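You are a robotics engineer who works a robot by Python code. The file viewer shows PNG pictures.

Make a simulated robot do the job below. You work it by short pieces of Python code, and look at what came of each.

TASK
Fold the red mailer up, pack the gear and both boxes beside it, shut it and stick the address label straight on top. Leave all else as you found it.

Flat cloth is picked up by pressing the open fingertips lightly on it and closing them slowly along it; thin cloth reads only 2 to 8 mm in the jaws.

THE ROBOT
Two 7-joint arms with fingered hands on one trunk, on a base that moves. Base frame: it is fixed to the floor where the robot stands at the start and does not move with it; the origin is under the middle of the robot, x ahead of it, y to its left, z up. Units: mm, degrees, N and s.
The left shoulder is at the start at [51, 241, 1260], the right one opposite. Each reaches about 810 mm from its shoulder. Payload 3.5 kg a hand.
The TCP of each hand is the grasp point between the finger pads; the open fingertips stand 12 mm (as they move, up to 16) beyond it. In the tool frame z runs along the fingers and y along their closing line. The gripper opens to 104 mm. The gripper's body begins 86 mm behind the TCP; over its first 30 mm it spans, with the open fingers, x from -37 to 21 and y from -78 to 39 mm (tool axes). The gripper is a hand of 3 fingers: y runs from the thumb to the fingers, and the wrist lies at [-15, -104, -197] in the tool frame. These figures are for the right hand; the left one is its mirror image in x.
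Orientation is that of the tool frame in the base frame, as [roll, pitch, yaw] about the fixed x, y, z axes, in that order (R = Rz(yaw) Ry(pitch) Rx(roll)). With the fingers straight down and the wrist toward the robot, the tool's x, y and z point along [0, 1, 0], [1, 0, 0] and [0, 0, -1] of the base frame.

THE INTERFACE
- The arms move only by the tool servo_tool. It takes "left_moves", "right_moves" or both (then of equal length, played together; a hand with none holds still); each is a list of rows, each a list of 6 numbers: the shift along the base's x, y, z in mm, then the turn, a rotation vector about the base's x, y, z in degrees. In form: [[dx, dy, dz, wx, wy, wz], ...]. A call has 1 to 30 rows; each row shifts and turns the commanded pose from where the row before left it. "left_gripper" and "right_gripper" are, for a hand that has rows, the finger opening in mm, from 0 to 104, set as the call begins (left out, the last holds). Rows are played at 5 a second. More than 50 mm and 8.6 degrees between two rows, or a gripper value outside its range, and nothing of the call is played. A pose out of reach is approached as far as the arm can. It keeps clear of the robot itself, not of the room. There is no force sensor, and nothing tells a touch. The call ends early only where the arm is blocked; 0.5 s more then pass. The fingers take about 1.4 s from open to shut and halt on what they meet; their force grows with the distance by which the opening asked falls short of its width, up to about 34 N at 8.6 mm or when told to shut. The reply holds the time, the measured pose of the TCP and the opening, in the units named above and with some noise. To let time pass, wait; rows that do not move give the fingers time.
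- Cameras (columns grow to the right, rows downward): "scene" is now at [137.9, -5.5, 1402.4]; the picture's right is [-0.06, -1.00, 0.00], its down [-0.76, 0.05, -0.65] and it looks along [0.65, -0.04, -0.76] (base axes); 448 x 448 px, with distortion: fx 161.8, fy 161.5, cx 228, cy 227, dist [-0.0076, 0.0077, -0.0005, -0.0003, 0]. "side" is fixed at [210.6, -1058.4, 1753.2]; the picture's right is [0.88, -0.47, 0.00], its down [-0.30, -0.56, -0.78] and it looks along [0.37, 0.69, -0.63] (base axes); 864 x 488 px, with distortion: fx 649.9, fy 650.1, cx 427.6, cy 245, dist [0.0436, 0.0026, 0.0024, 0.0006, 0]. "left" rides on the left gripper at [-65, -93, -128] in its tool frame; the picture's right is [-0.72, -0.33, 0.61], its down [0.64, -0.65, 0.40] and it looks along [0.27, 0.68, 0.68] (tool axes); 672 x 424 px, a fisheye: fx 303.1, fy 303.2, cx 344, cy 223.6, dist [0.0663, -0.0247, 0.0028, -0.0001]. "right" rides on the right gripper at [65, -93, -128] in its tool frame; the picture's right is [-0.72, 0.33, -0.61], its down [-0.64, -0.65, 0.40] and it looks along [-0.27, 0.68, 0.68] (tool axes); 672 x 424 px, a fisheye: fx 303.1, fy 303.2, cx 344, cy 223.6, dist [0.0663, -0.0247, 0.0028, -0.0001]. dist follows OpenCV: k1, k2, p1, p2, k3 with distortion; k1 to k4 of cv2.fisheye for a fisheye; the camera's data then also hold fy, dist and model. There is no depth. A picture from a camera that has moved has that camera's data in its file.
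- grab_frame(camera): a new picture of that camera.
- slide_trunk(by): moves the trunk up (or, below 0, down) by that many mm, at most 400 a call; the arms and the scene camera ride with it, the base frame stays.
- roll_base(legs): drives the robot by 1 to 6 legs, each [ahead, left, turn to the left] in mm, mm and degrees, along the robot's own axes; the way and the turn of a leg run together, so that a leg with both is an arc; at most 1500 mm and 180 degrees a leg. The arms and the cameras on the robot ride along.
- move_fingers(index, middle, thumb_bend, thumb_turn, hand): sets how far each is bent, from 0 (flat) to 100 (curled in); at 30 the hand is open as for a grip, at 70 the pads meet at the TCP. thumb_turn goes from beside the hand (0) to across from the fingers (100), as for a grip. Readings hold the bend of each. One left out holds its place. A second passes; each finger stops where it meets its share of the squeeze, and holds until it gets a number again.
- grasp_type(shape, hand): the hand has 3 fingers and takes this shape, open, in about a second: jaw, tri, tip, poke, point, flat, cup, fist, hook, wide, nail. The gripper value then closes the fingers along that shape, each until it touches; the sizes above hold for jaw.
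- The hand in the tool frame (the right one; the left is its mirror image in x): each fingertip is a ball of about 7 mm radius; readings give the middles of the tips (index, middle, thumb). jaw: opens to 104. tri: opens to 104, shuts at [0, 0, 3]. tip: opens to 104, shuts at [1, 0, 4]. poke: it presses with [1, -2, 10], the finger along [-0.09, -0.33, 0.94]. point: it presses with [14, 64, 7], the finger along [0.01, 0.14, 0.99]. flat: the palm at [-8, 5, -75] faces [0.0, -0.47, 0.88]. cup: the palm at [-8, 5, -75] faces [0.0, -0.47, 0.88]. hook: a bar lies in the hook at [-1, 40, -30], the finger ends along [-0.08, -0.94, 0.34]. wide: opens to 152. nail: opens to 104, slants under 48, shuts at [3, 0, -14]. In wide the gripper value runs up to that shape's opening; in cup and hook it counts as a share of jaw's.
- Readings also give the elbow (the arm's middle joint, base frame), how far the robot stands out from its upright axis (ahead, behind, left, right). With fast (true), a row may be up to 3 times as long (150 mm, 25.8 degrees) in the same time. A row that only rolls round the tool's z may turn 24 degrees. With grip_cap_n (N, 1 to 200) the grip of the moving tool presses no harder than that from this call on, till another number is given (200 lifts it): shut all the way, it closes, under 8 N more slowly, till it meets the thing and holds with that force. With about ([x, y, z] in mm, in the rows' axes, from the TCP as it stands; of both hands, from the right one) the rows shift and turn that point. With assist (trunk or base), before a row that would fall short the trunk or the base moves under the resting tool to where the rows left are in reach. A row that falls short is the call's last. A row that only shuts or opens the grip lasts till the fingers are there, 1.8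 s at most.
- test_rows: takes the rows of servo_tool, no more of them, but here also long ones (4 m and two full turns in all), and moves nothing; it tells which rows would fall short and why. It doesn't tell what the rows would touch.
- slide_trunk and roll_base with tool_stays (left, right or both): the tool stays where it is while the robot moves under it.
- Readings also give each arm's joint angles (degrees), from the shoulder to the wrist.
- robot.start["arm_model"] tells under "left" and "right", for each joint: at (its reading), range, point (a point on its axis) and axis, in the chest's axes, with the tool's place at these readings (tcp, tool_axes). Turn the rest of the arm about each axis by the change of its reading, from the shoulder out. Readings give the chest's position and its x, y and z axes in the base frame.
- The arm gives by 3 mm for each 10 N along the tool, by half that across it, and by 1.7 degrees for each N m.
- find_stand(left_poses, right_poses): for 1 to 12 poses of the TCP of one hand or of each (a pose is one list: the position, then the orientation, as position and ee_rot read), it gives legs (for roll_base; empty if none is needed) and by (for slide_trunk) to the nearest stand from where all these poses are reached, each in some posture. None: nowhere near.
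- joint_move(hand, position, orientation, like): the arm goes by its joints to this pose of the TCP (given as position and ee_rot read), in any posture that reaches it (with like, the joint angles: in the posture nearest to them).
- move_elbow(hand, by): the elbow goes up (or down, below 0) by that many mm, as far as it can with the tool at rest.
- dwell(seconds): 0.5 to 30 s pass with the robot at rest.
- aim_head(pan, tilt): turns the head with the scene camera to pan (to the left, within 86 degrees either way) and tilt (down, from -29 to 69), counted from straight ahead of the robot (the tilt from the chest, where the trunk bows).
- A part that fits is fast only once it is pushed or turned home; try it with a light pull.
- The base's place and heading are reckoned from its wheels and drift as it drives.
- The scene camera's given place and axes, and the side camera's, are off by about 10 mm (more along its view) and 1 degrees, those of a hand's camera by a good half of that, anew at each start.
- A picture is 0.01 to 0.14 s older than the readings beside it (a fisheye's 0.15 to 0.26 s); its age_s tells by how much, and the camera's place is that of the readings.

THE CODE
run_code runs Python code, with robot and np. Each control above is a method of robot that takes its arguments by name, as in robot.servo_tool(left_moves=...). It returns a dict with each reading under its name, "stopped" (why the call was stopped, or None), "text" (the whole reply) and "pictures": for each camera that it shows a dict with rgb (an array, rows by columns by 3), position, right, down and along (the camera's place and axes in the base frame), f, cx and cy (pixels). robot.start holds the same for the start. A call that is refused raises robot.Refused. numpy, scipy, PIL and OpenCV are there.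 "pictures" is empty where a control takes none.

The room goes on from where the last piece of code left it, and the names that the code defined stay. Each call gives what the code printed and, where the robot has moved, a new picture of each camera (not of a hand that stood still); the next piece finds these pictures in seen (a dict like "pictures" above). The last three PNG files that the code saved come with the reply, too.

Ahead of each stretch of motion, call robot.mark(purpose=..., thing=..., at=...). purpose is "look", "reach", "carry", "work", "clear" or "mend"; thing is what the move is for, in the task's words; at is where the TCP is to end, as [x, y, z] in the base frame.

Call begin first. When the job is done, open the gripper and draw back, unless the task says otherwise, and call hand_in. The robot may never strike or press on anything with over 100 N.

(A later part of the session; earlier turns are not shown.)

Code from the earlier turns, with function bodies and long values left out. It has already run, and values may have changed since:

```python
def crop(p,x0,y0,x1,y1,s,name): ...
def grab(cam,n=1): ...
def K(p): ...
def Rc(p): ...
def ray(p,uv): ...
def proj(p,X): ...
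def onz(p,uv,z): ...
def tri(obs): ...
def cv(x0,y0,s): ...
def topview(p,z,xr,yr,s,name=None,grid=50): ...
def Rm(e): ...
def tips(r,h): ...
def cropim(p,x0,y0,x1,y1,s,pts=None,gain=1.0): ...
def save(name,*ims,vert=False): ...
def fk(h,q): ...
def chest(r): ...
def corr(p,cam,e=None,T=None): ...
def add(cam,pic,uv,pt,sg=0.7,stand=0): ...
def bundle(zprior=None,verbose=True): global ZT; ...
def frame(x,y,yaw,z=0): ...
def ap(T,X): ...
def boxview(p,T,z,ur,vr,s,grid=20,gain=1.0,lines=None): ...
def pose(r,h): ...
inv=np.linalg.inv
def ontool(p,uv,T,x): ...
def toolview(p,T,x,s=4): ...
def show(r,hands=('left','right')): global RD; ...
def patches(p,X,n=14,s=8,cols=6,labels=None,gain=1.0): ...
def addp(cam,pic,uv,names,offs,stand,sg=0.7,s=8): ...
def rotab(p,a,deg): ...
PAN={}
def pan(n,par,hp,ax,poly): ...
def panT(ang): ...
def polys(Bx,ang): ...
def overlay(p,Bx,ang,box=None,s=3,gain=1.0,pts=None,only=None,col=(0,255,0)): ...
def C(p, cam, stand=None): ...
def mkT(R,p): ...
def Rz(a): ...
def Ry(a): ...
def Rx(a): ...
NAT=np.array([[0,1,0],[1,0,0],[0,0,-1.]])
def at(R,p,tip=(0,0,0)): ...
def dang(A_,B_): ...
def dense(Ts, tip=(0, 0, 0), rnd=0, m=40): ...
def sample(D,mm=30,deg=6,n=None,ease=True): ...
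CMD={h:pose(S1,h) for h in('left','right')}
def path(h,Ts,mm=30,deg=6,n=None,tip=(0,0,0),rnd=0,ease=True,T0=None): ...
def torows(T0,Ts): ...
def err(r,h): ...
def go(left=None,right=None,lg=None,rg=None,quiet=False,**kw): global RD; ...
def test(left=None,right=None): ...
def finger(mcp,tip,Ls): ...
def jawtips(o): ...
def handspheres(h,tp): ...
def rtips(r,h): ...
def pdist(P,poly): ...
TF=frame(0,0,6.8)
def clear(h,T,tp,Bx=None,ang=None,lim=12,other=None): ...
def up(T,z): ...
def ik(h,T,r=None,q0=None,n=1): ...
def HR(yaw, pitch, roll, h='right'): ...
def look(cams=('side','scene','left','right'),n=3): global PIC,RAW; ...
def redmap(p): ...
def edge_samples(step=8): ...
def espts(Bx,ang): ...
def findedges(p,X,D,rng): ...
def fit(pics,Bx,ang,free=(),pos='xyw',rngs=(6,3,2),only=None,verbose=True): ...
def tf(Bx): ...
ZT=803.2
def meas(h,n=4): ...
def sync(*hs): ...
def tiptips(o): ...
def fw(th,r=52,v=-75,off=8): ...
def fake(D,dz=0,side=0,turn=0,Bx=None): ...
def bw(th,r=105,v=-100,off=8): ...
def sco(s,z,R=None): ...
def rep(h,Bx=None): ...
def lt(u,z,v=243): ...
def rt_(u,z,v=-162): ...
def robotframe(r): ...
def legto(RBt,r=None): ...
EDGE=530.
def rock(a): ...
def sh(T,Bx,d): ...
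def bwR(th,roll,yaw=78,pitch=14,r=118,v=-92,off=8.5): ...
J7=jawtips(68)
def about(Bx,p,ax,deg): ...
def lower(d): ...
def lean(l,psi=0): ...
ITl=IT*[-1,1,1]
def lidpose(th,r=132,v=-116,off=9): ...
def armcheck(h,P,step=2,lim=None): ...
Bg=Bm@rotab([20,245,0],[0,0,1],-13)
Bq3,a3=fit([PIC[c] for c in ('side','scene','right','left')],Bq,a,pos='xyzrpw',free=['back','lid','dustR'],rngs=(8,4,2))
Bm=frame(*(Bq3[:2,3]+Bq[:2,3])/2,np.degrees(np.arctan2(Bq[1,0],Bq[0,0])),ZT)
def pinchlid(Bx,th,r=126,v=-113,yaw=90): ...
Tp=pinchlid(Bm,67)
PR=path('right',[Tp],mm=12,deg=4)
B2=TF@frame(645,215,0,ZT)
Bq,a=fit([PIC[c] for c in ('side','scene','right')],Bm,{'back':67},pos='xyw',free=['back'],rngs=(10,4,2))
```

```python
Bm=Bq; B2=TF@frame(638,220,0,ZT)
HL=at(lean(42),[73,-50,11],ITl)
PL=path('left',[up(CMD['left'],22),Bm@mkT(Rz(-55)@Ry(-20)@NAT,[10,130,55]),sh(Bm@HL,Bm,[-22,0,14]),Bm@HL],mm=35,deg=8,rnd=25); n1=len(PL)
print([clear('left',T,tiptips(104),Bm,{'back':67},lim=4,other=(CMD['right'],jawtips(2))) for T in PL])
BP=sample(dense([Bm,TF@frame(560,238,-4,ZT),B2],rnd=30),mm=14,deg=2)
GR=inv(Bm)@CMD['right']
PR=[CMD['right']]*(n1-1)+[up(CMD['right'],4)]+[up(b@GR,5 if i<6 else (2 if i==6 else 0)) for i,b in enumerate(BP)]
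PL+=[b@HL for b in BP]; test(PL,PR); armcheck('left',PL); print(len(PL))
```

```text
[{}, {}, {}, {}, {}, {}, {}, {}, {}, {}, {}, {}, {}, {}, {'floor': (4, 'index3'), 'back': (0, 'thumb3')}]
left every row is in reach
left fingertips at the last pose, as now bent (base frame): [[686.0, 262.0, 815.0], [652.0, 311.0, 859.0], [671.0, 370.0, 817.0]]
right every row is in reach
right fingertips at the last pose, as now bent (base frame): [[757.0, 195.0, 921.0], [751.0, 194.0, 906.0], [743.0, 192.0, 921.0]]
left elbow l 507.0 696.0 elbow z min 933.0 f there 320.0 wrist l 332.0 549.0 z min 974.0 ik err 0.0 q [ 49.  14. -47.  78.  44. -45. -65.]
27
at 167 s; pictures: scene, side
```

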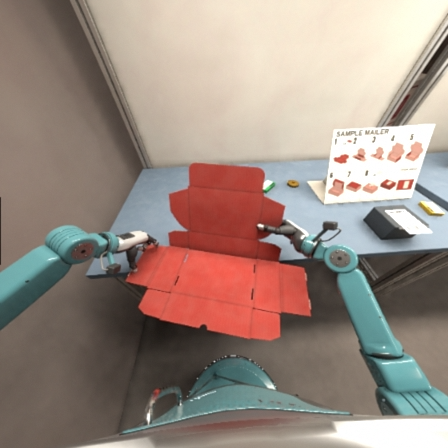

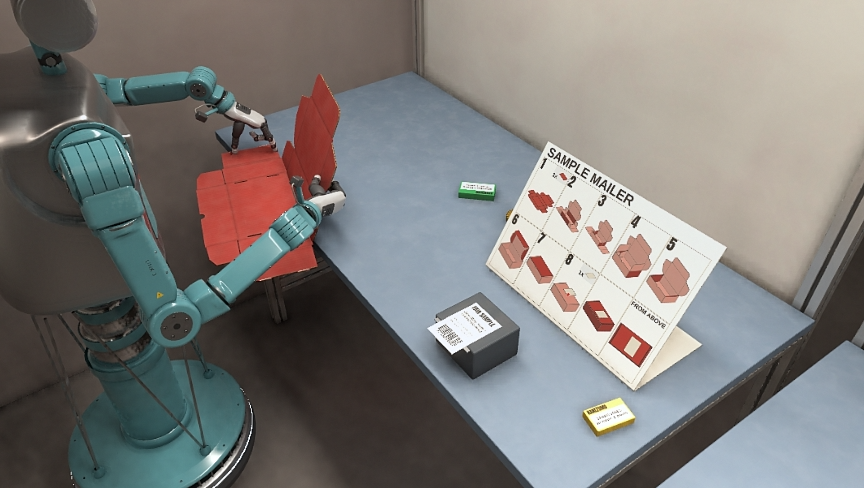

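```python
robot.mark(purpose='mend',thing='red mailer',at=[float(x) for x in PL[-1][:3,3].round()])
r=go(left=PL[:n1-1])
look(n=1); Bq,a=fit([PIC[c] for c in ('side','scene','right')],Bm,{'back':67},pos='xyzrpw',free=['back'],rngs=(10,4,2)); print(tf(Bq))
```

```text
t 172.0 stopped None base [48.6, 226.6, 5.5] chest [108.8, 236.1, 1172.1]
  left [518.9, 306.4, 826.8] [-179.8, -41.9, -8.3] open 94.7 tip bend [31.0, 93.0, 35.0, 98.0] q [36.6, 32.6, -51.7, 114.1, 47.0, -49.8, -61.5] elb [230.5, 635.3, 947.4]
  err left [-1.   1.4  1.2] [ 0.3 -0.1 -0.1]
  err right [ 0.3 -1.3  1.3] [ 0.1 -0.1 -0.2]
fit {'x': np.float64(-0.7), 'y': np.float64(0.3), 'z': np.float64(0.3), 'r': np.float64(0.3), 'p': np.float64(-1.3), 'w': np.float64(0.0), 'back': np.float64(-1.7)} sd [0.3 0.4 0.5 0.1 0.4 0.1 0.5] n [270, 183, 110] med 0.79 {'back': np.float64(65.3)}
(array([493.3, 248.9, 803.5]), array([  0.31,  -1.33, -14.97]))
at 175 s; pictures: scene, left, side
```

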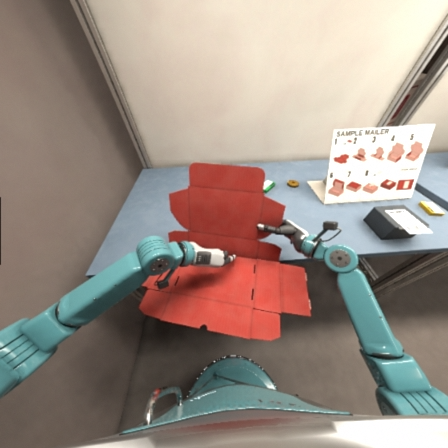

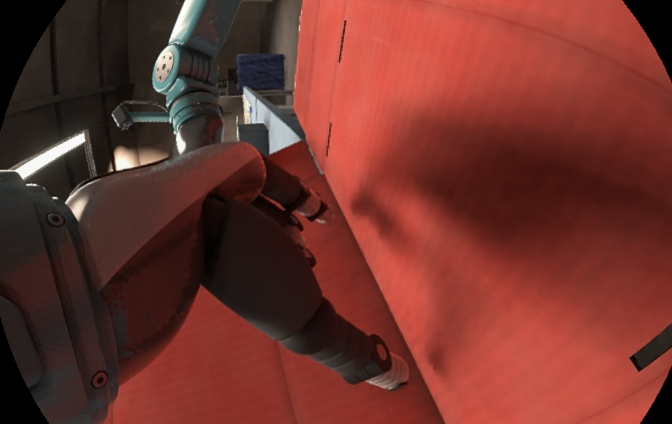

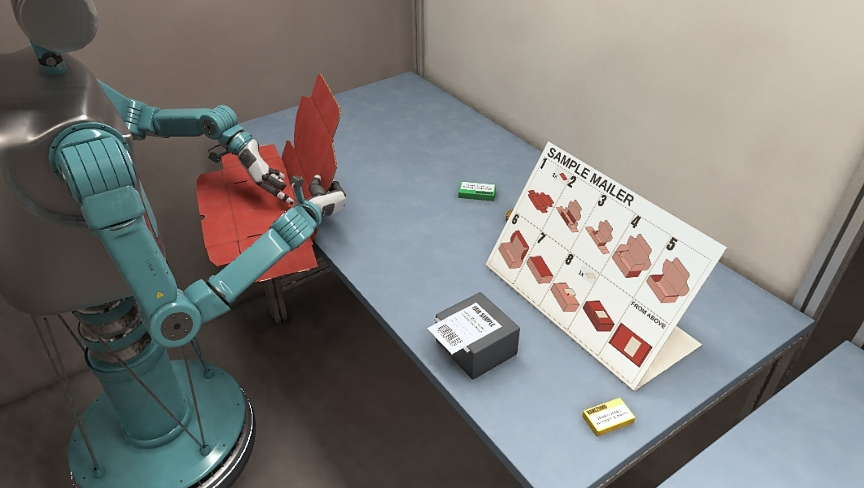

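```python
r=go(left=PL[n1-1:],right=PR[n1-1:],lg=104); rep('left',B2)
look(n=1); Bq,a=fit([PIC[c] for c in ('side','scene','right')],B2,{'back':67},pos='xyw',free=['back'],rngs=(14,8,4,2)); print(tf(Bq))
save('c.png',overlay(PIC['side'],Bq,a,s=4),overlay(PIC['scene'],Bq,a,s=4))
```

```text
t 180.1 stopped None base [48.6, 226.6, 5.5] chest [108.7, 236.0, 1172.3]
  left [676.5, 310.8, 818.8] [180.0, -41.7, 6.7] open 101.0 tip bend [31.0, 93.0, 30.0, 97.0] q [50.3, 14.6, -48.9, 78.6, 44.7, -45.0, -63.1] elb [310.6, 551.6, 959.1]
  right [748.7, 191.0, 916.8] [-90.1, -66.9, 6.9] open 0.7 jaw bend [71.0, 71.0, 70.0, 100.0] q [56.9, 8.7, -5.7, 38.4, 86.5, -59.9, 22.3] elb [395.1, -21.1, 989.3]
  err left [-1.4  0.7  1.9] [-0.   0.3 -0.1]
  err right [-0.4 -1.6 -1.4] [-0.1  0.1 -0.1]
  left tips tool [[-0.3, 56.3, 3.4], [9.4, -4.7, -47.4], [0.0, -59.5, 2.1]] box [[72.5, -47.8, 12.9], [46.0, 13.3, 57.2], [72.0, 68.0, 14.0]]
fit {'x': np.float64(-4.0), 'y': np.float64(-1.5), 'w': np.float64(0.2), 'back': np.float64(-1.3)} sd [0.3 0.2 0.1 0.1] n [224, 248, 114] med 0.58 {'back': np.float64(65.7)}
(array([634. , 218.5, 803.2]), array([0.  , 0.  , 0.16]))
at 180 s; pictures: scene, right, left, side, c.png
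```

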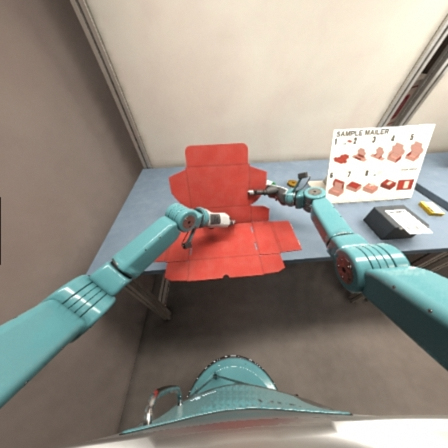

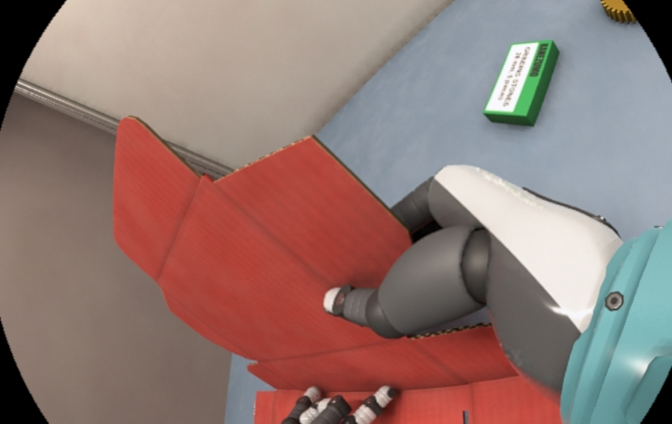

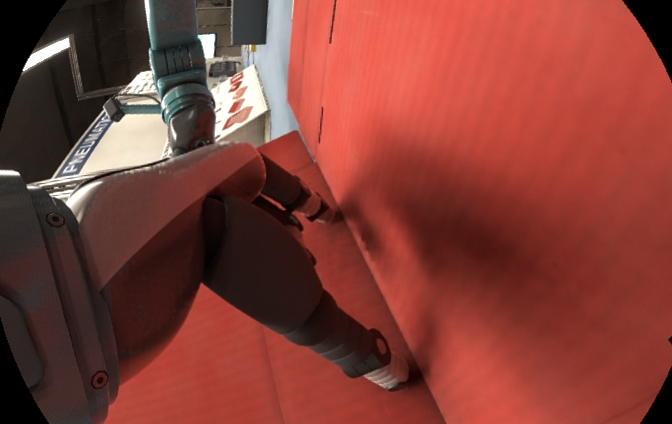

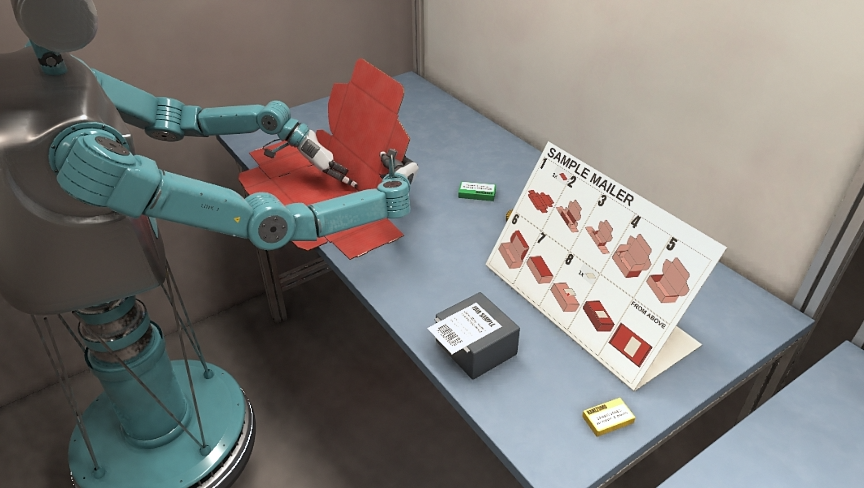

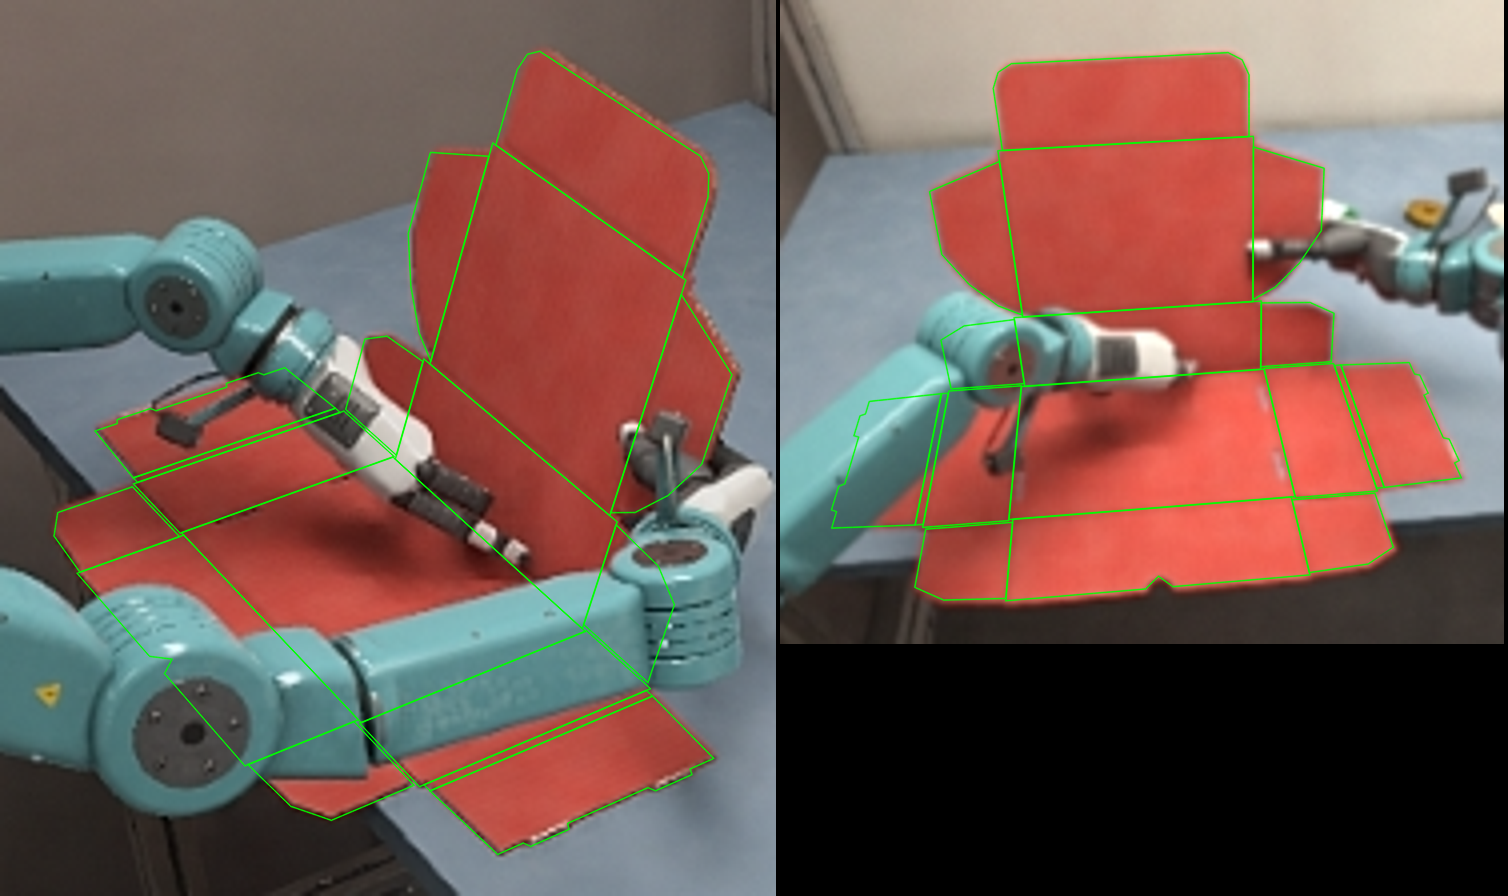

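```python
Bm=Bq@frame(1.5,0,0); BR=Bm; BL=Bm
def lidpose(th,r=128,v=-114,off=9):
    k=[50,70,90,110,130,145,165]
    return BR@at(HR(np.interp(th,k,[86,88,95,99,98,95,92]),np.interp(th,k,[0,0,1,4,8,12,17]),np.interp(th,k,[122,120,116,110,100,90,80])),bw(th,r,v,off),J7[1])
for l,vi in ((62,-108),(68,-108),(68,-90)):
    HL=at(lean(l),[-93,vi,7],ITl); q,e,pts=ik('left',BL@HL)
    print(l,vi,q.round(),round(e),ap(inv(BL),pts[[3,5]]).round().tolist())
    for t in (140,150,156,162): print('   ',t,{k:v for k,v in clear('left',BL@HL,tiptips(104),BL,{'back':t},lim=12,other=(lidpose(t),J7)).items() if k not in('floor',)})
for t in (66,90,130,150,162):
    T=lidpose(t); q,e,pts=ik('right',T); print(t,clear('right',T,J7,BR,{'back':t},lim=14),q.round(),round(e))
```

```text
62 -108 [ 10.   7. -45. 110.  -6. -39. -60.] 0 [[-446.0, 259.0, 65.0], [-262.0, 54.0, 115.0]]
    140 {'table': (2, 'index3'), 'front': (0, 'index3'), 'efR': (9, 'index3')}
    150 {'table': (2, 'index3'), 'front': (0, 'index3'), 'efR': (9, 'index3')}
    156 {'table': (2, 'index3'), 'front': (0, 'index3'), 'tuck': (0, 'flange'), 'efR': (9, 'index3'), 'hand': (10, 'middle1/thumb3')}
    162 {'table': (2, 'index3'), 'front': (0, 'index3'), 'lid': (8, 'palm'), 'tuck': (-31, 'flange'), 'efR': (9, 'index3'), 'hand': (1, 'index1/thumb3')}
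68 -108 [  5.   4. -42. 109.  -8. -31. -69.] 0 [[-475.0, 244.0, 63.0], [-272.0, 54.0, 97.0]]
    140 {'table': (2, 'index3'), 'front': (0, 'index3'), 'efR': (9, 'index3')}
    150 {'table': (2, 'index3'), 'front': (0, 'index3'), 'efR': (9, 'index3')}
    156 {'table': (2, 'index3'), 'front': (0, 'index3'), 'efR': (9, 'index3')}
    162 {'table': (2, 'index3'), 'front': (0, 'index3'), 'tuck': (-16, 'flange'), 'efR': (9, 'index3'), 'hand': (4, 'middle1/thumb3')}
68 -90 [  4.   7. -40. 111.  -5. -30. -69.] 0 [[-477.0, 260.0, 63.0], [-272.0, 72.0, 97.0]]
    140 {'table': (2, 'index3'), 'front': (0, 'index3')}
    150 {'table': (2, 'index3'), 'front': (0, 'index3')}
    156 {'table': (2, 'index3'), 'front': (0, 'index3')}
    162 {'table': (2, 'index3'), 'front': (0, 'index3'), 'tuck': (-16, 'flange')}
66 {'lid': (1, 'middle3'), 'dustR': (-7, 'index1')} [ 49.  12.  -9.  62.  78. -61.  49.] 0
90 {'lid': (1, 'middle3'), 'dustR': (1, 'middle3')} [ 43.  16.  -8.  74.  83. -67.  46.] 0
130 {'lid': (1, 'middle3'), 'dustR': (1, 'middle3')} [ 24.  18.  -3.  93.  86. -64.  29.] 0
150 {'lid': (1, 'middle3'), 'dustR': (-5, 'thumb1')} [ 14.  15.   0.  97.  87. -60.   9.] 0
162 {'lid': (1, 'middle3'), 'dustR': (-6, 'thumb1')} [ 10.  12.   2.  96.  89. -59.  -3.] 0
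at 180 s; pictures: none, as the robot has not moved
```

```python
def lidpose(th,r=128,off=9):
    k=[50,70,90,110,130,145,165]
    return BR@at(HR(np.interp(th,k,[90,92,96,99,98,95,92]),np.interp(th,k,[0,0,1,4,8,12,17]),np.interp(th,k,[116,116,114,109,100,91,82])),bw(th,r,np.interp(th,k,[-113,-113,-113,-113,-116,-120,-123]),off),J7[1])
HL=at(lean(68),[-93,-103,0],ITl)
PL=path('left',[sh(CMD['left'],BL,[-25,-5,14]),up(BL@HL,30),up(BL@HL,13)],mm=35,deg=8,rnd=20)+[up(BL@HL,8.5),up(BL@HL,5),up(BL@HL,2.5)]; n1=len(PL)
PR=path('right',[lidpose(t) for t in (66,76,84,92,100,108,116,124)],mm=15,deg=6,tip=J7[1],rnd=8)
test(PL,PR)
robot.mark(purpose='work',thing="red mailer's back wall",at=[float(x) for x in lidpose(156)[:3,3].round()])
r=go(left=PL,right=[CMD['right']],rg=68); rep('left')
r=go(right=PR); rep('left')
look(n=1); Bq,a=fit([PIC[c] for c in ('right','side','scene')],Bm,{'back':123},pos='xyw',free=['back'],rngs=(14,8,4,2)); print(tf(Bq))
save('c.png',overlay(PIC['side'],Bq,a,s=4),overlay(PIC['scene'],Bq,a,s=4))
```

```text
left every row is in reach
left fingertips at the last pose, as now bent (base frame): [[525.0, 180.0, 807.0], [475.0, 235.0, 835.0], [510.0, 296.0, 808.0]]
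right every row is in reach
right fingertips at the last pose, as now bent (base frame): [[602.0, 171.0, 937.0], [600.0, 169.0, 921.0], [590.0, 167.0, 934.0]]
t 182.5 stopped None base [48.6, 226.5, 5.5] chest [108.7, 235.9, 1172.4]
  left [516.2, 236.9, 810.3] [-179.5, -67.6, 6.1] open 101.0 tip bend [31.0, 93.0, 30.0, 98.0] q [13.2, 13.0, -52.0, 109.3, -18.2, -33.4, -45.3] elb [143.4, 526.8, 873.8]
  right [748.6, 191.2, 916.6] [-90.3, -66.9, 7.0] open 67.8 jaw bend [44.0, 44.0, 44.0, 99.0] q [56.8, 8.7, -5.8, 38.7, 86.4, -59.8, 22.4] elb [393.5, -22.7, 992.4]
  err left [0.  1.3 2.6] [ 0.1  0.4 -0.4]
  err right [-0.5 -1.4 -1.6] [-0.1  0.1 -0.2]
  left tips tool [[-0.3, 56.3, 3.4], [9.4, -4.7, -47.4], [1.1, -60.0, 2.0]] box [[-92.4, -100.4, 5.3], [-135.3, -39.2, 33.9], [-92.4, 15.9, 7.6]]
t 185.6 stopped None base [48.6, 226.5, 5.5] chest [108.5, 236.0, 1172.4]
  right [596.3, 165.1, 932.3] [-119.0, -75.5, 43.1] open 68.4 jaw bend [44.0, 44.0, 44.0, 99.0] q [26.5, 19.0, -3.9, 91.7, 85.8, -65.1, 33.1] elb [277.8, -85.7, 905.7]
  err left [-1.  -0.   2.6] [ 0.1  0.  -0.1]
  err right [-0.5 -2.8 -1.2] [-0.2 -0.  -0.4]
  left tips tool [[0.3, 50.9, 4.3], [9.4, -4.7, -47.4], [-0.9, -55.9, 1.6]] box [[-92.2, -96.2, 5.7], [-136.6, -40.6, 33.6], [-95.0, 10.6, 5.8]]
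fit {'x': np.float64(-0.7), 'y': np.float64(0.2), 'w': np.float64(-0.4), 'back': np.float64(0.4)} sd [0.4 0.6 0.1 0.1] n [134, 307, 149] med 0.68 {'back': np.float64(123.4)}
(array([634.8, 218.7, 803.2]), array([ 0.  ,  0.  , -0.22]))
at 189 s; pictures: scene, right, left, side, c.png
```

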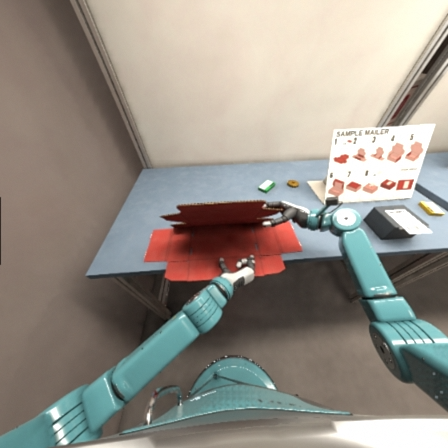

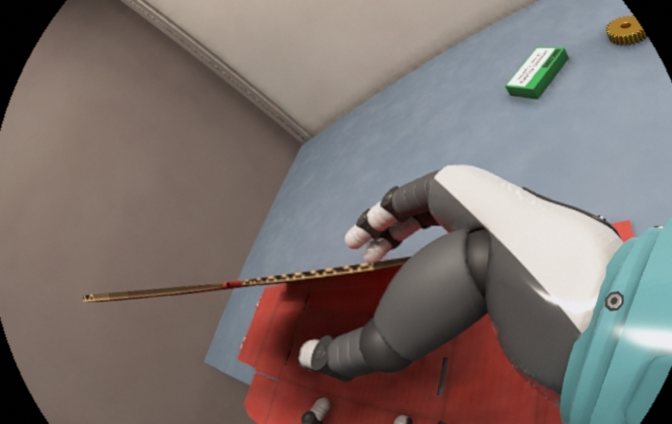

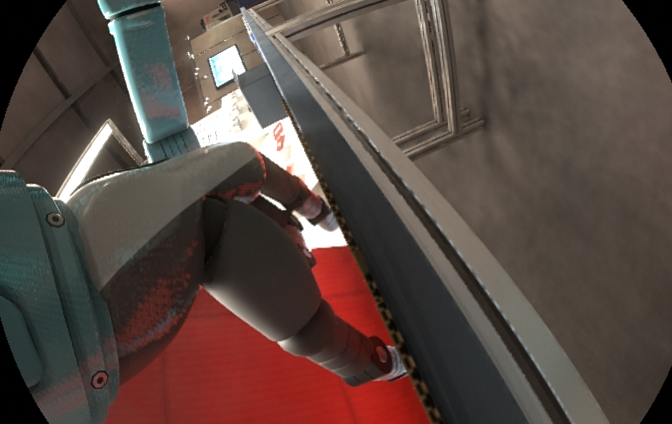

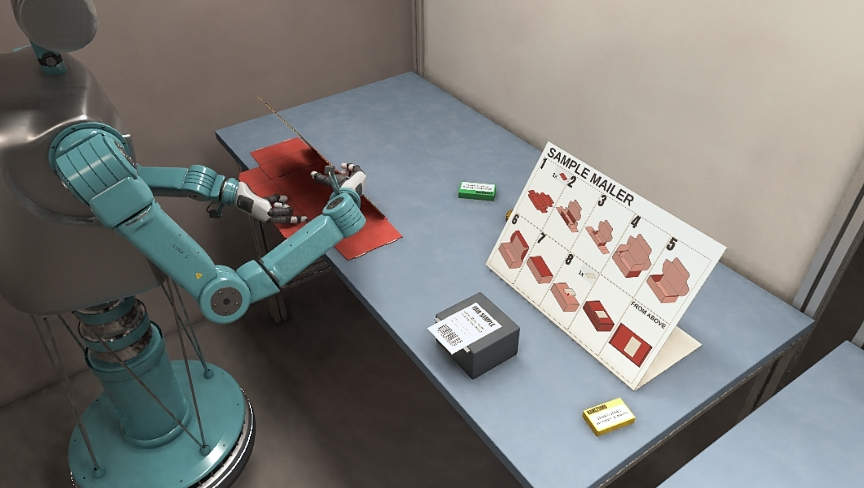

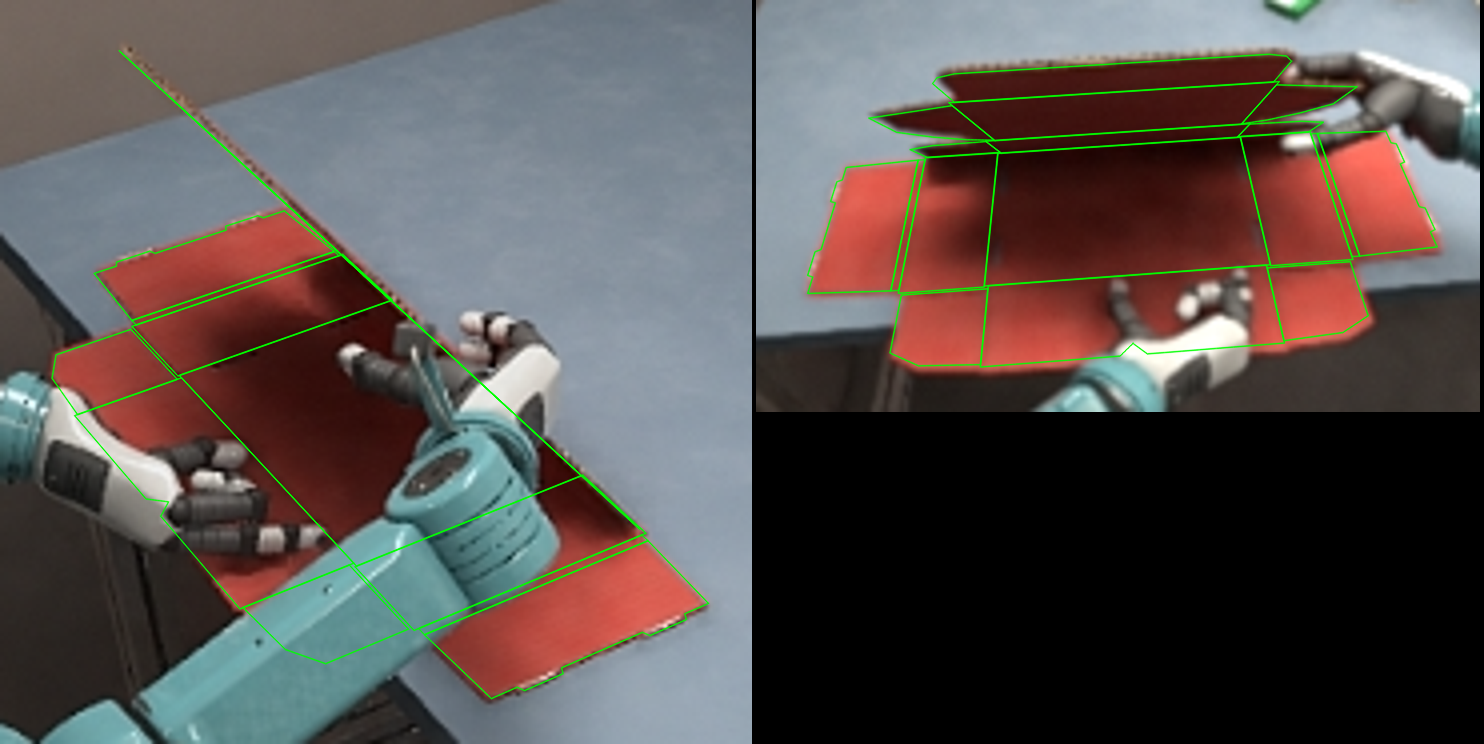

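```python
PR=[lidpose(t) for t in (128,134,140,146,151,155,157)]; test(right=PR)
r=go(right=PR); rep('left'); rep('right')
look(n=1); Bq,a=fit([PIC[c] for c in ('right','side','scene')],Bm,{'back':156},pos='xyw',free=['back','lid'],rngs=(14,8,4,2)); print(tf(Bq))
save('c.png',overlay(PIC['side'],Bq,a,s=4),overlay(PIC['scene'],Bq,a,s=4))
```

```text
right every row is in reach
right fingertips at the last pose, as now bent (base frame): [[582.0, 169.0, 877.0], [584.0, 165.0, 860.0], [502.0, 151.0, 865.0]]
t 192.9 stopped None base [48.5, 226.6, 5.5] chest [107.5, 235.7, 1172.5]
  right [542.6, 157.5, 871.4] [158.7, -74.0, 121.9] open 61.1 jaw bend [50.0, 39.0, 48.0, 100.0] q [11.1, 15.7, 0.7, 97.0, 90.2, -58.6, 2.5] elb [201.3, -79.0, 881.5]
  err left [-0.7 -0.3  3. ] [ 0.  -0.1 -0.3]
  err right [-0.3  0.   2.3] [ 0.4 -1.5  0.1]
  left tips tool [[-1.1, 48.6, 4.8], [9.4, -4.7, -47.4], [-1.2, -56.0, 0.6]] box [[-92.1, -94.2, 4.7], [-136.4, -40.7, 33.9], [-95.6, 10.4, 6.2]]
  right tips tool [[5.9, 33.1, 4.0], [-6.7, 48.0, 4.1], [0.2, -32.5, 3.1]] box [[-46.5, -118.3, 76.2], [-30.3, -120.2, 65.5], [-110.9, -125.6, 64.3]]
fit {'x': np.float64(-1.1), 'y': np.float64(-0.6), 'w': np.float64(-1.0), 'back': np.float64(-12.7), 'lid': np.float64(21.5)} sd [0.4 0.7 0.1 0.2 0.3] n [80, 266, 270] med 0.83 {'back': np.float64(143.3), 'lid': np.float64(21.5)}
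(array([634.5, 217.9, 803.2]), array([ 0.  ,  0.  , -0.82]))
at 196 s; pictures: scene, right, side, c.png
```

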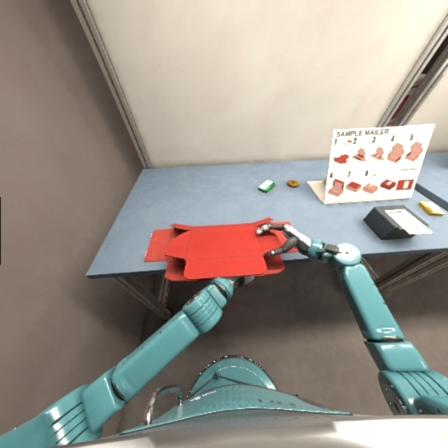

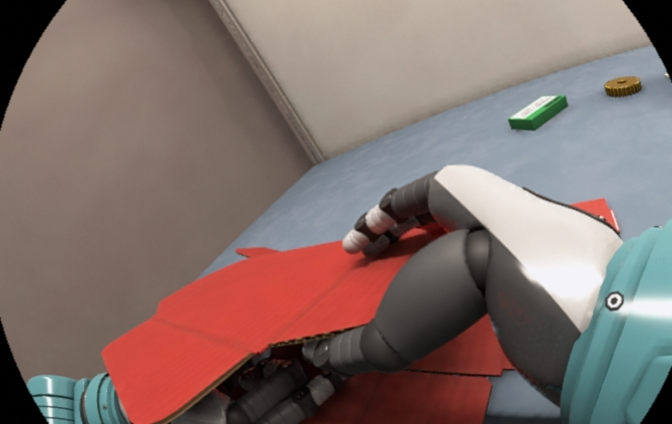

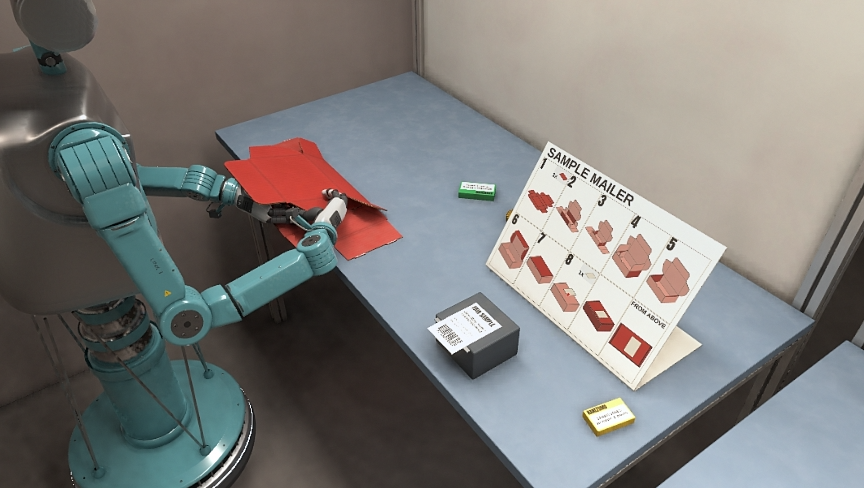

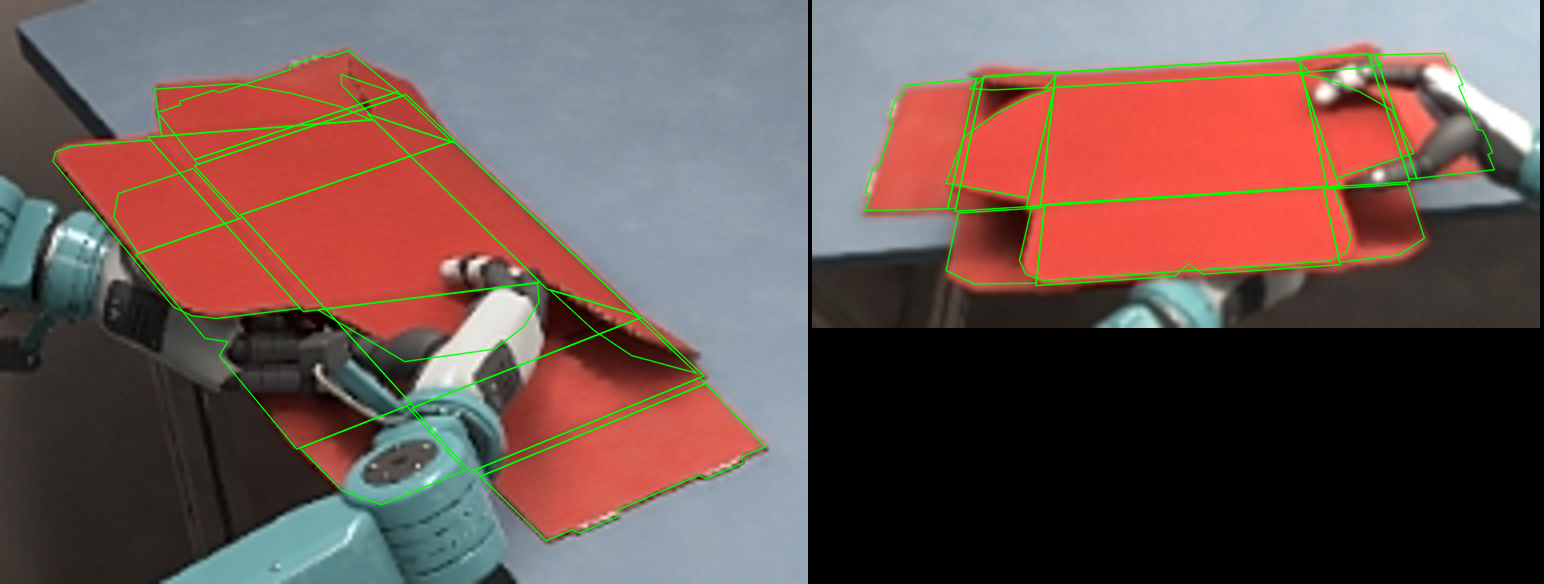

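```python
look(n=2)
Bq,a=fit([PIC[c] for c in ('right','side','scene')],Bm,{'back':130,'lid':37},pos='xyw',free=['back','lid'],rngs=(6,4,2)); print(tf(Bq))
save('a.png',cropim(PIC['side'],215,120,415,270,4,None,1.2),overlay(PIC['side'],Bq,a,box=(215,120,415,270),s=4))
save('b.png',cropim(PIC['scene'],140,205,310,290,5),overlay(PIC['scene'],Bq,a,box=(140,205,310,290),s=5),vert=True)
save('c.png',overlay(PIC['right'],Bq,a,s=2.2),cropim(PIC['left'],0,0,672,424,1.8,None,1.5),vert=True)
```

```text
fit {'x': np.float64(-1.3), 'y': np.float64(-1.0), 'w': np.float64(-0.8), 'back': np.float64(3.7), 'lid': np.float64(-2.4)} sd [0.4 0.4 0.1 0.5 0.7] n [82, 234, 297] med 0.75 {'back': np.float64(133.7), 'lid': np.float64(34.6)}
(array([634.2, 217.5, 803.2]), array([ 0.  ,  0.  , -0.67]))
at 202 s; pictures: a.png, b.png, c.png
```

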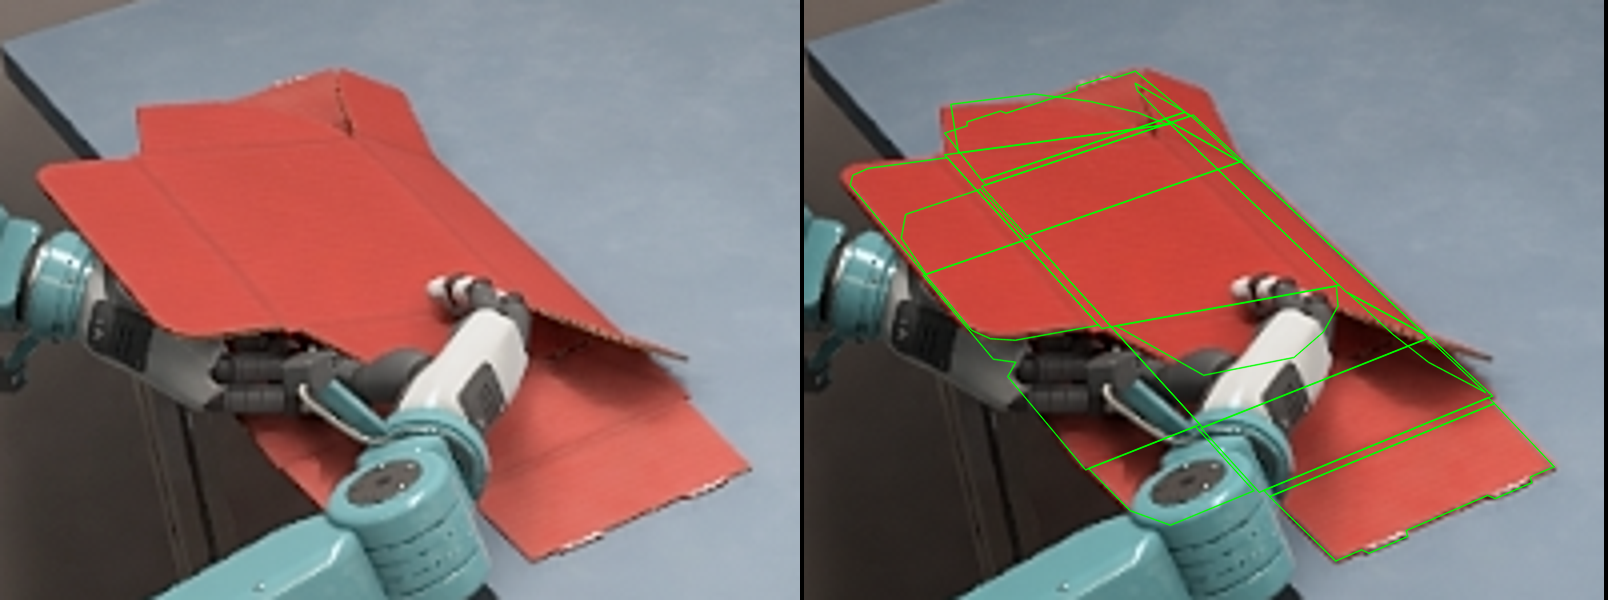

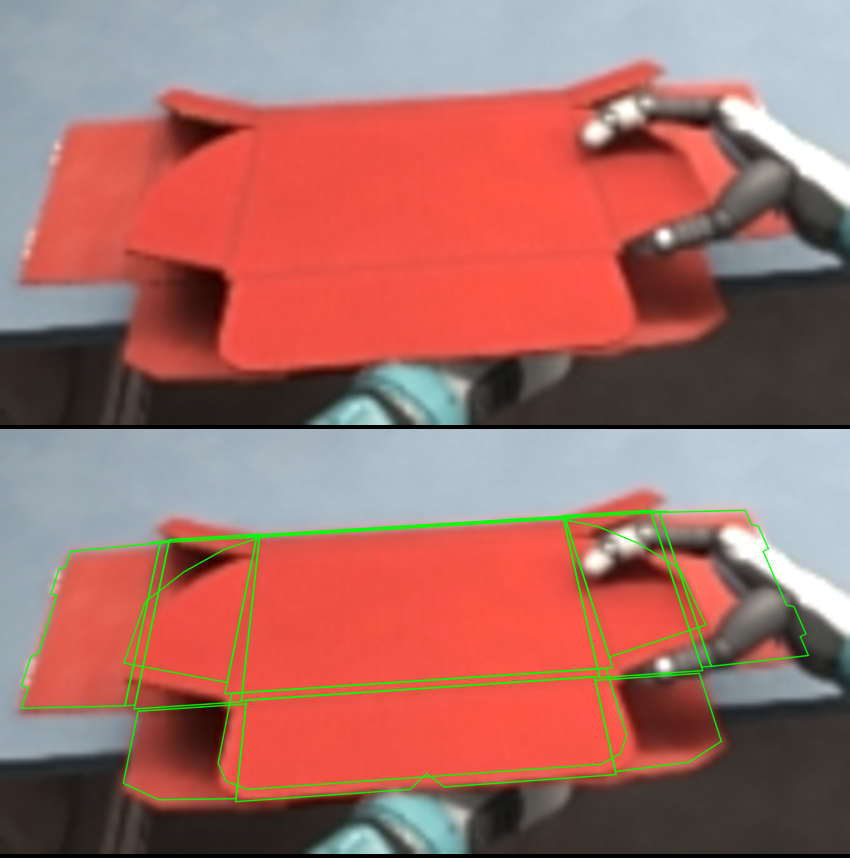

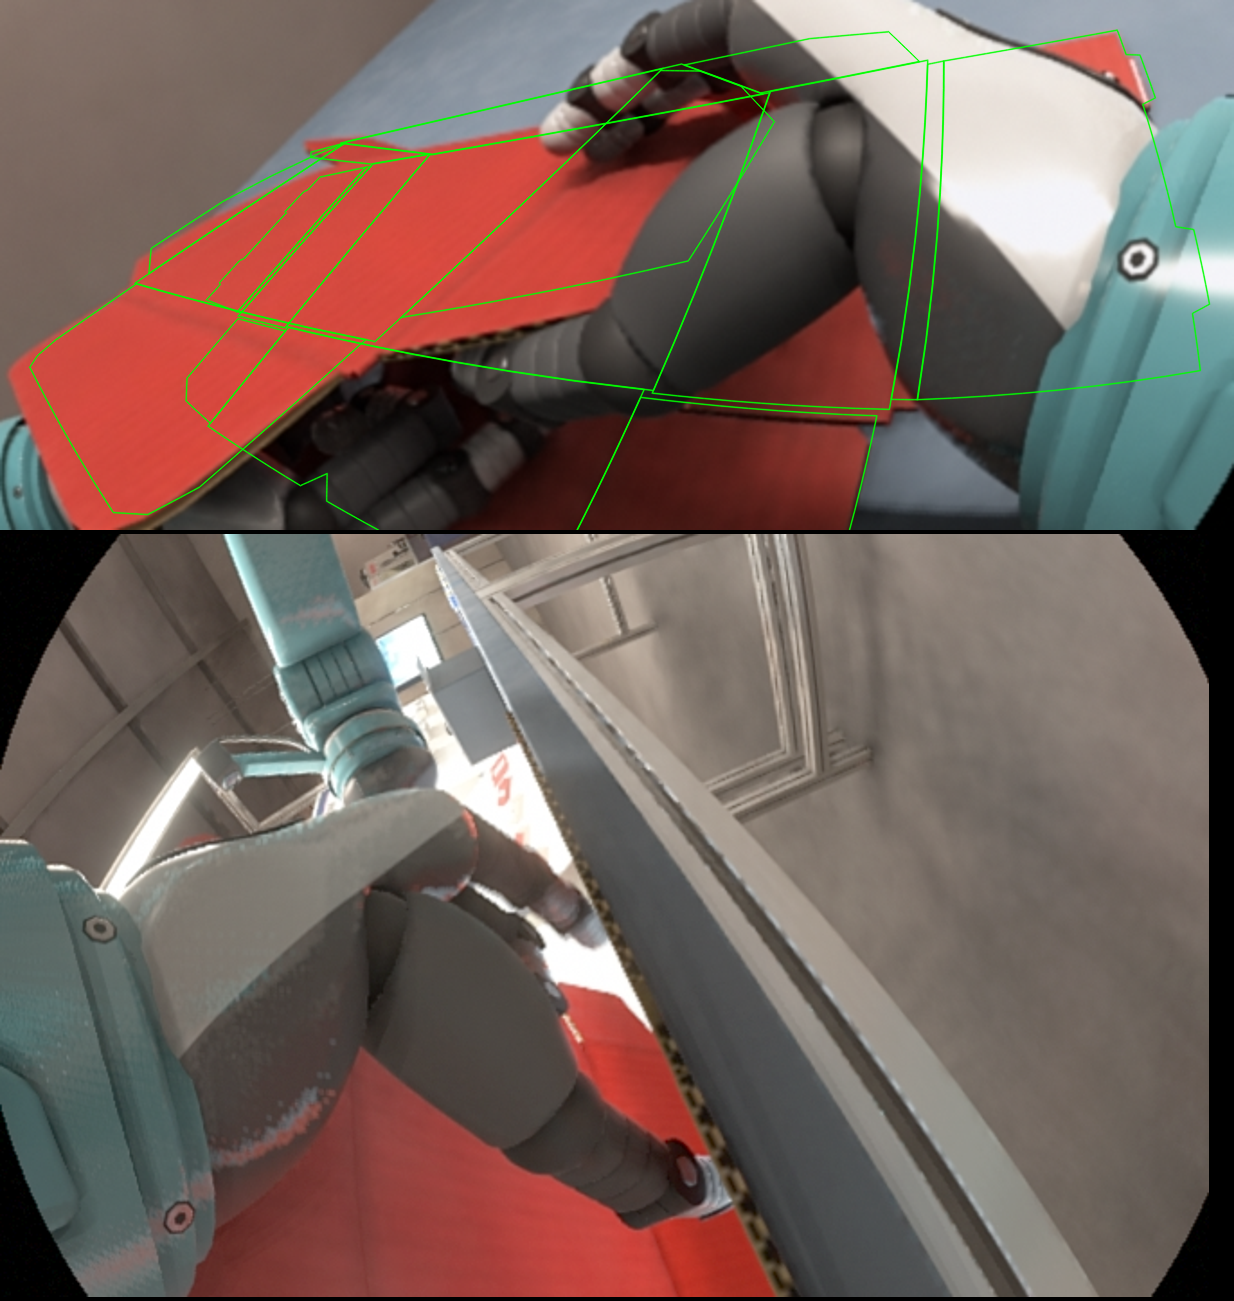

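```python
print(PAN)
look(['scene','side','left','right'],2)
save('a.png',PIC['side']['rgb'],PIC['scene']['rgb'])
save('b.png',PIC['left']['rgb'],PIC['right']['rgb'])
```

```text
{'floor': (None, array([ 0.,  0., -1.]), array([0., 1., 0.]), array([[ -78., -126.,   -1.],
       [  78., -126.,   -1.],
       [  78.,  126.,   -1.],
       [ -78.,  126.,   -1.]])), 'front': ('floor', array([-78.,   0.,  -1.]), array([0., 1., 0.]), array([[ -78. , -122.5,   -1. ],
       [ -78. ,  122.5,   -1. ],
       [-152. ,  122.5,   -1. ],
       [-152. ,   11. ,   -1. ],
       [-142. ,    0. ,   -1. ],
       [-152. ,  -11. ,   -1. ],
       [-152. , -122.5,   -1. ]])), 'back': ('floor', array([78.,  0., -1.]), array([ 0., -1.,  0.]), array([[  78. , -122.5,   -1. ],
       [ 152. , -122.5,   -1. ],
       [ 152. ,  122.5,   -1. ],
       [  78. ,  122.5,   -1. ]])), 'lid': ('back', array([152.,   0.,  -1.]), array([ 0., -1.,  0.]), array([[ 152., -114.,   -1.],
       [ 306., -114.,   -1.],
       [ 306.,  114.,   -1.],
       [ 152.,  114.,   -1.]])), 'tuck': ('lid', array([306.,   0.,  -1.]), array([ 0., -1.,  0.]), array([[ 306., -110.,   -1.],
       [ 356., -110.,   -1.],
       [ 368., -104.,   -1.],
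       [ 374.,  -92.,   -1.],
       [ 374.,   92.,   -1.],
       [ 368.,  104.,   -1.],
       [ 356.,  110.,   -1.],
       [ 306.,  110.,   -1.]])), 'efL': ('front', array([  0. , 122.5,  -1. ]), array([1., 0., 0.]), array([[ -81. ,  122.5,   -1. ],
       [ -81. ,  197. ,   -1. ],
       [-134. ,  197. ,   -1. ],
       [-147. ,  172. ,   -1. ],
       [-150. ,  122.5,   -1. ]])), 'ebL': ('back', array([  0. , 122.5,  -1. ]), array([1., 0., 0.]), array([[ 81. , 122.5,  -1. ],
       [ 81. , 197. ,  -1. ],
       [134. , 197. ,  -1. ],
       [147. , 172. ,  -1. ],
       [150. , 122.5,  -1. ]])), 'dustL': ('lid', array([  0., 114.,  -1.]), array([1., 0., 0.]), array([[154., 114.,  -1.],
       [165., 136.,  -1.],
       [188., 160.,  -1.],
       [218., 180.,  -1.],
       [275., 180.,  -1.],
       [297., 114.,  -1.]])), 'outL': ('floor', array([  0., 126.,  -1.]), array([1., 0., 0.]), array([[-79., 126.,  -1.],
       [ 79., 126.,  -1.],
       [ 79., 200.,  -1.],
       [-79., 200.,  -1.]])), 'topL': ('outL', array([  0., 200.,  -1.]), array([1., 0., 0.]), array([[-76., 200.,  -1.],
       [ 76., 200.,  -1.],
       [ 76., 207.,  -1.],
       [-76., 207.,  -1.]])), 'inL': ('topL', array([  0., 207.,  -1.]), array([1., 0., 0.]), array([[-76. , 207. ,  -1. ],
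       [ 76. , 207. ,  -1. ],
       [ 72.5, 279. ,  -1. ],
       [ 56. , 279. ,  -1. ],
       [ 54. , 284. ,  -1. ],
       [ 29. , 284. ,  -1. ],
       [ 27. , 279. ,  -1. ],
       [-27. , 279. ,  -1. ],
       [-29. , 284. ,  -1. ],
       [-54. , 284. ,  -1. ],
       [-56. , 279. ,  -1. ],
       [-72.5, 279. ,  -1. ]])), 'efR': ('front', array([   0. , -122.5,   -1. ]), array([-1.,  0.,  0.]), array([[ -81. , -122.5,   -1. ],
       [ -81. , -197. ,   -1. ],
       [-134. , -197. ,   -1. ],
       [-147. , -172. ,   -1. ],
       [-150. , -122.5,   -1. ]])), 'ebR': ('back', array([   0. , -122.5,   -1. ]), array([-1.,  0.,  0.]), array([[  81. , -122.5,   -1. ],
       [  81. , -197. ,   -1. ],
       [ 134. , -197. ,   -1. ],
       [ 147. , -172. ,   -1. ],
       [ 150. , -122.5,   -1. ]])), 'dustR': ('lid', array([   0., -114.,   -1.]), array([-1.,  0.,  0.]), array([[ 154., -114.,   -1.],
       [ 165., -136.,   -1.],
       [ 188., -160.,   -1.],
       [ 218., -180.,   -1.],
       [ 275., -180.,   -1.],
       [ 297., -114.,   -1.]])), 'outR': ('floor', array([   0., -126.,   -1.]), array([-1.,  0.,  0.]), array([[ -79., -126.,   -1.],
       [  79., -126.,   -1.],
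       [  79., -200.,   -1.],
       [ -79., -200.,   -1.]])), 'topR': ('outR', array([   0., -200.,   -1.]), array([-1.,  0.,  0.]), array([[ -76., -200.,   -1.],
       [  76., -200.,   -1.],
       [  76., -207.,   -1.],
       [ -76., -207.,   -1.]])), 'inR': ('topR', array([   0., -207.,   -1.]), array([-1.,  0.,  0.]), array([[ -76. , -207. ,   -1. ],
       [  76. , -207. ,   -1. ],
       [  72.5, -279. ,   -1. ],
       [  56. , -279. ,   -1. ],
       [  54. , -284. ,   -1. ],
       [  29. , -284. ,   -1. ],
       [  27. , -279. ,   -1. ],
       [ -27. , -279. ,   -1. ],
       [ -29. , -284. ,   -1. ],
       [ -54. , -284. ,   -1. ],
       [ -56. , -279. ,   -1. ],
       [ -72.5, -279. ,   -1. ]]))}
at 209 s; pictures: a.png, b.png
```

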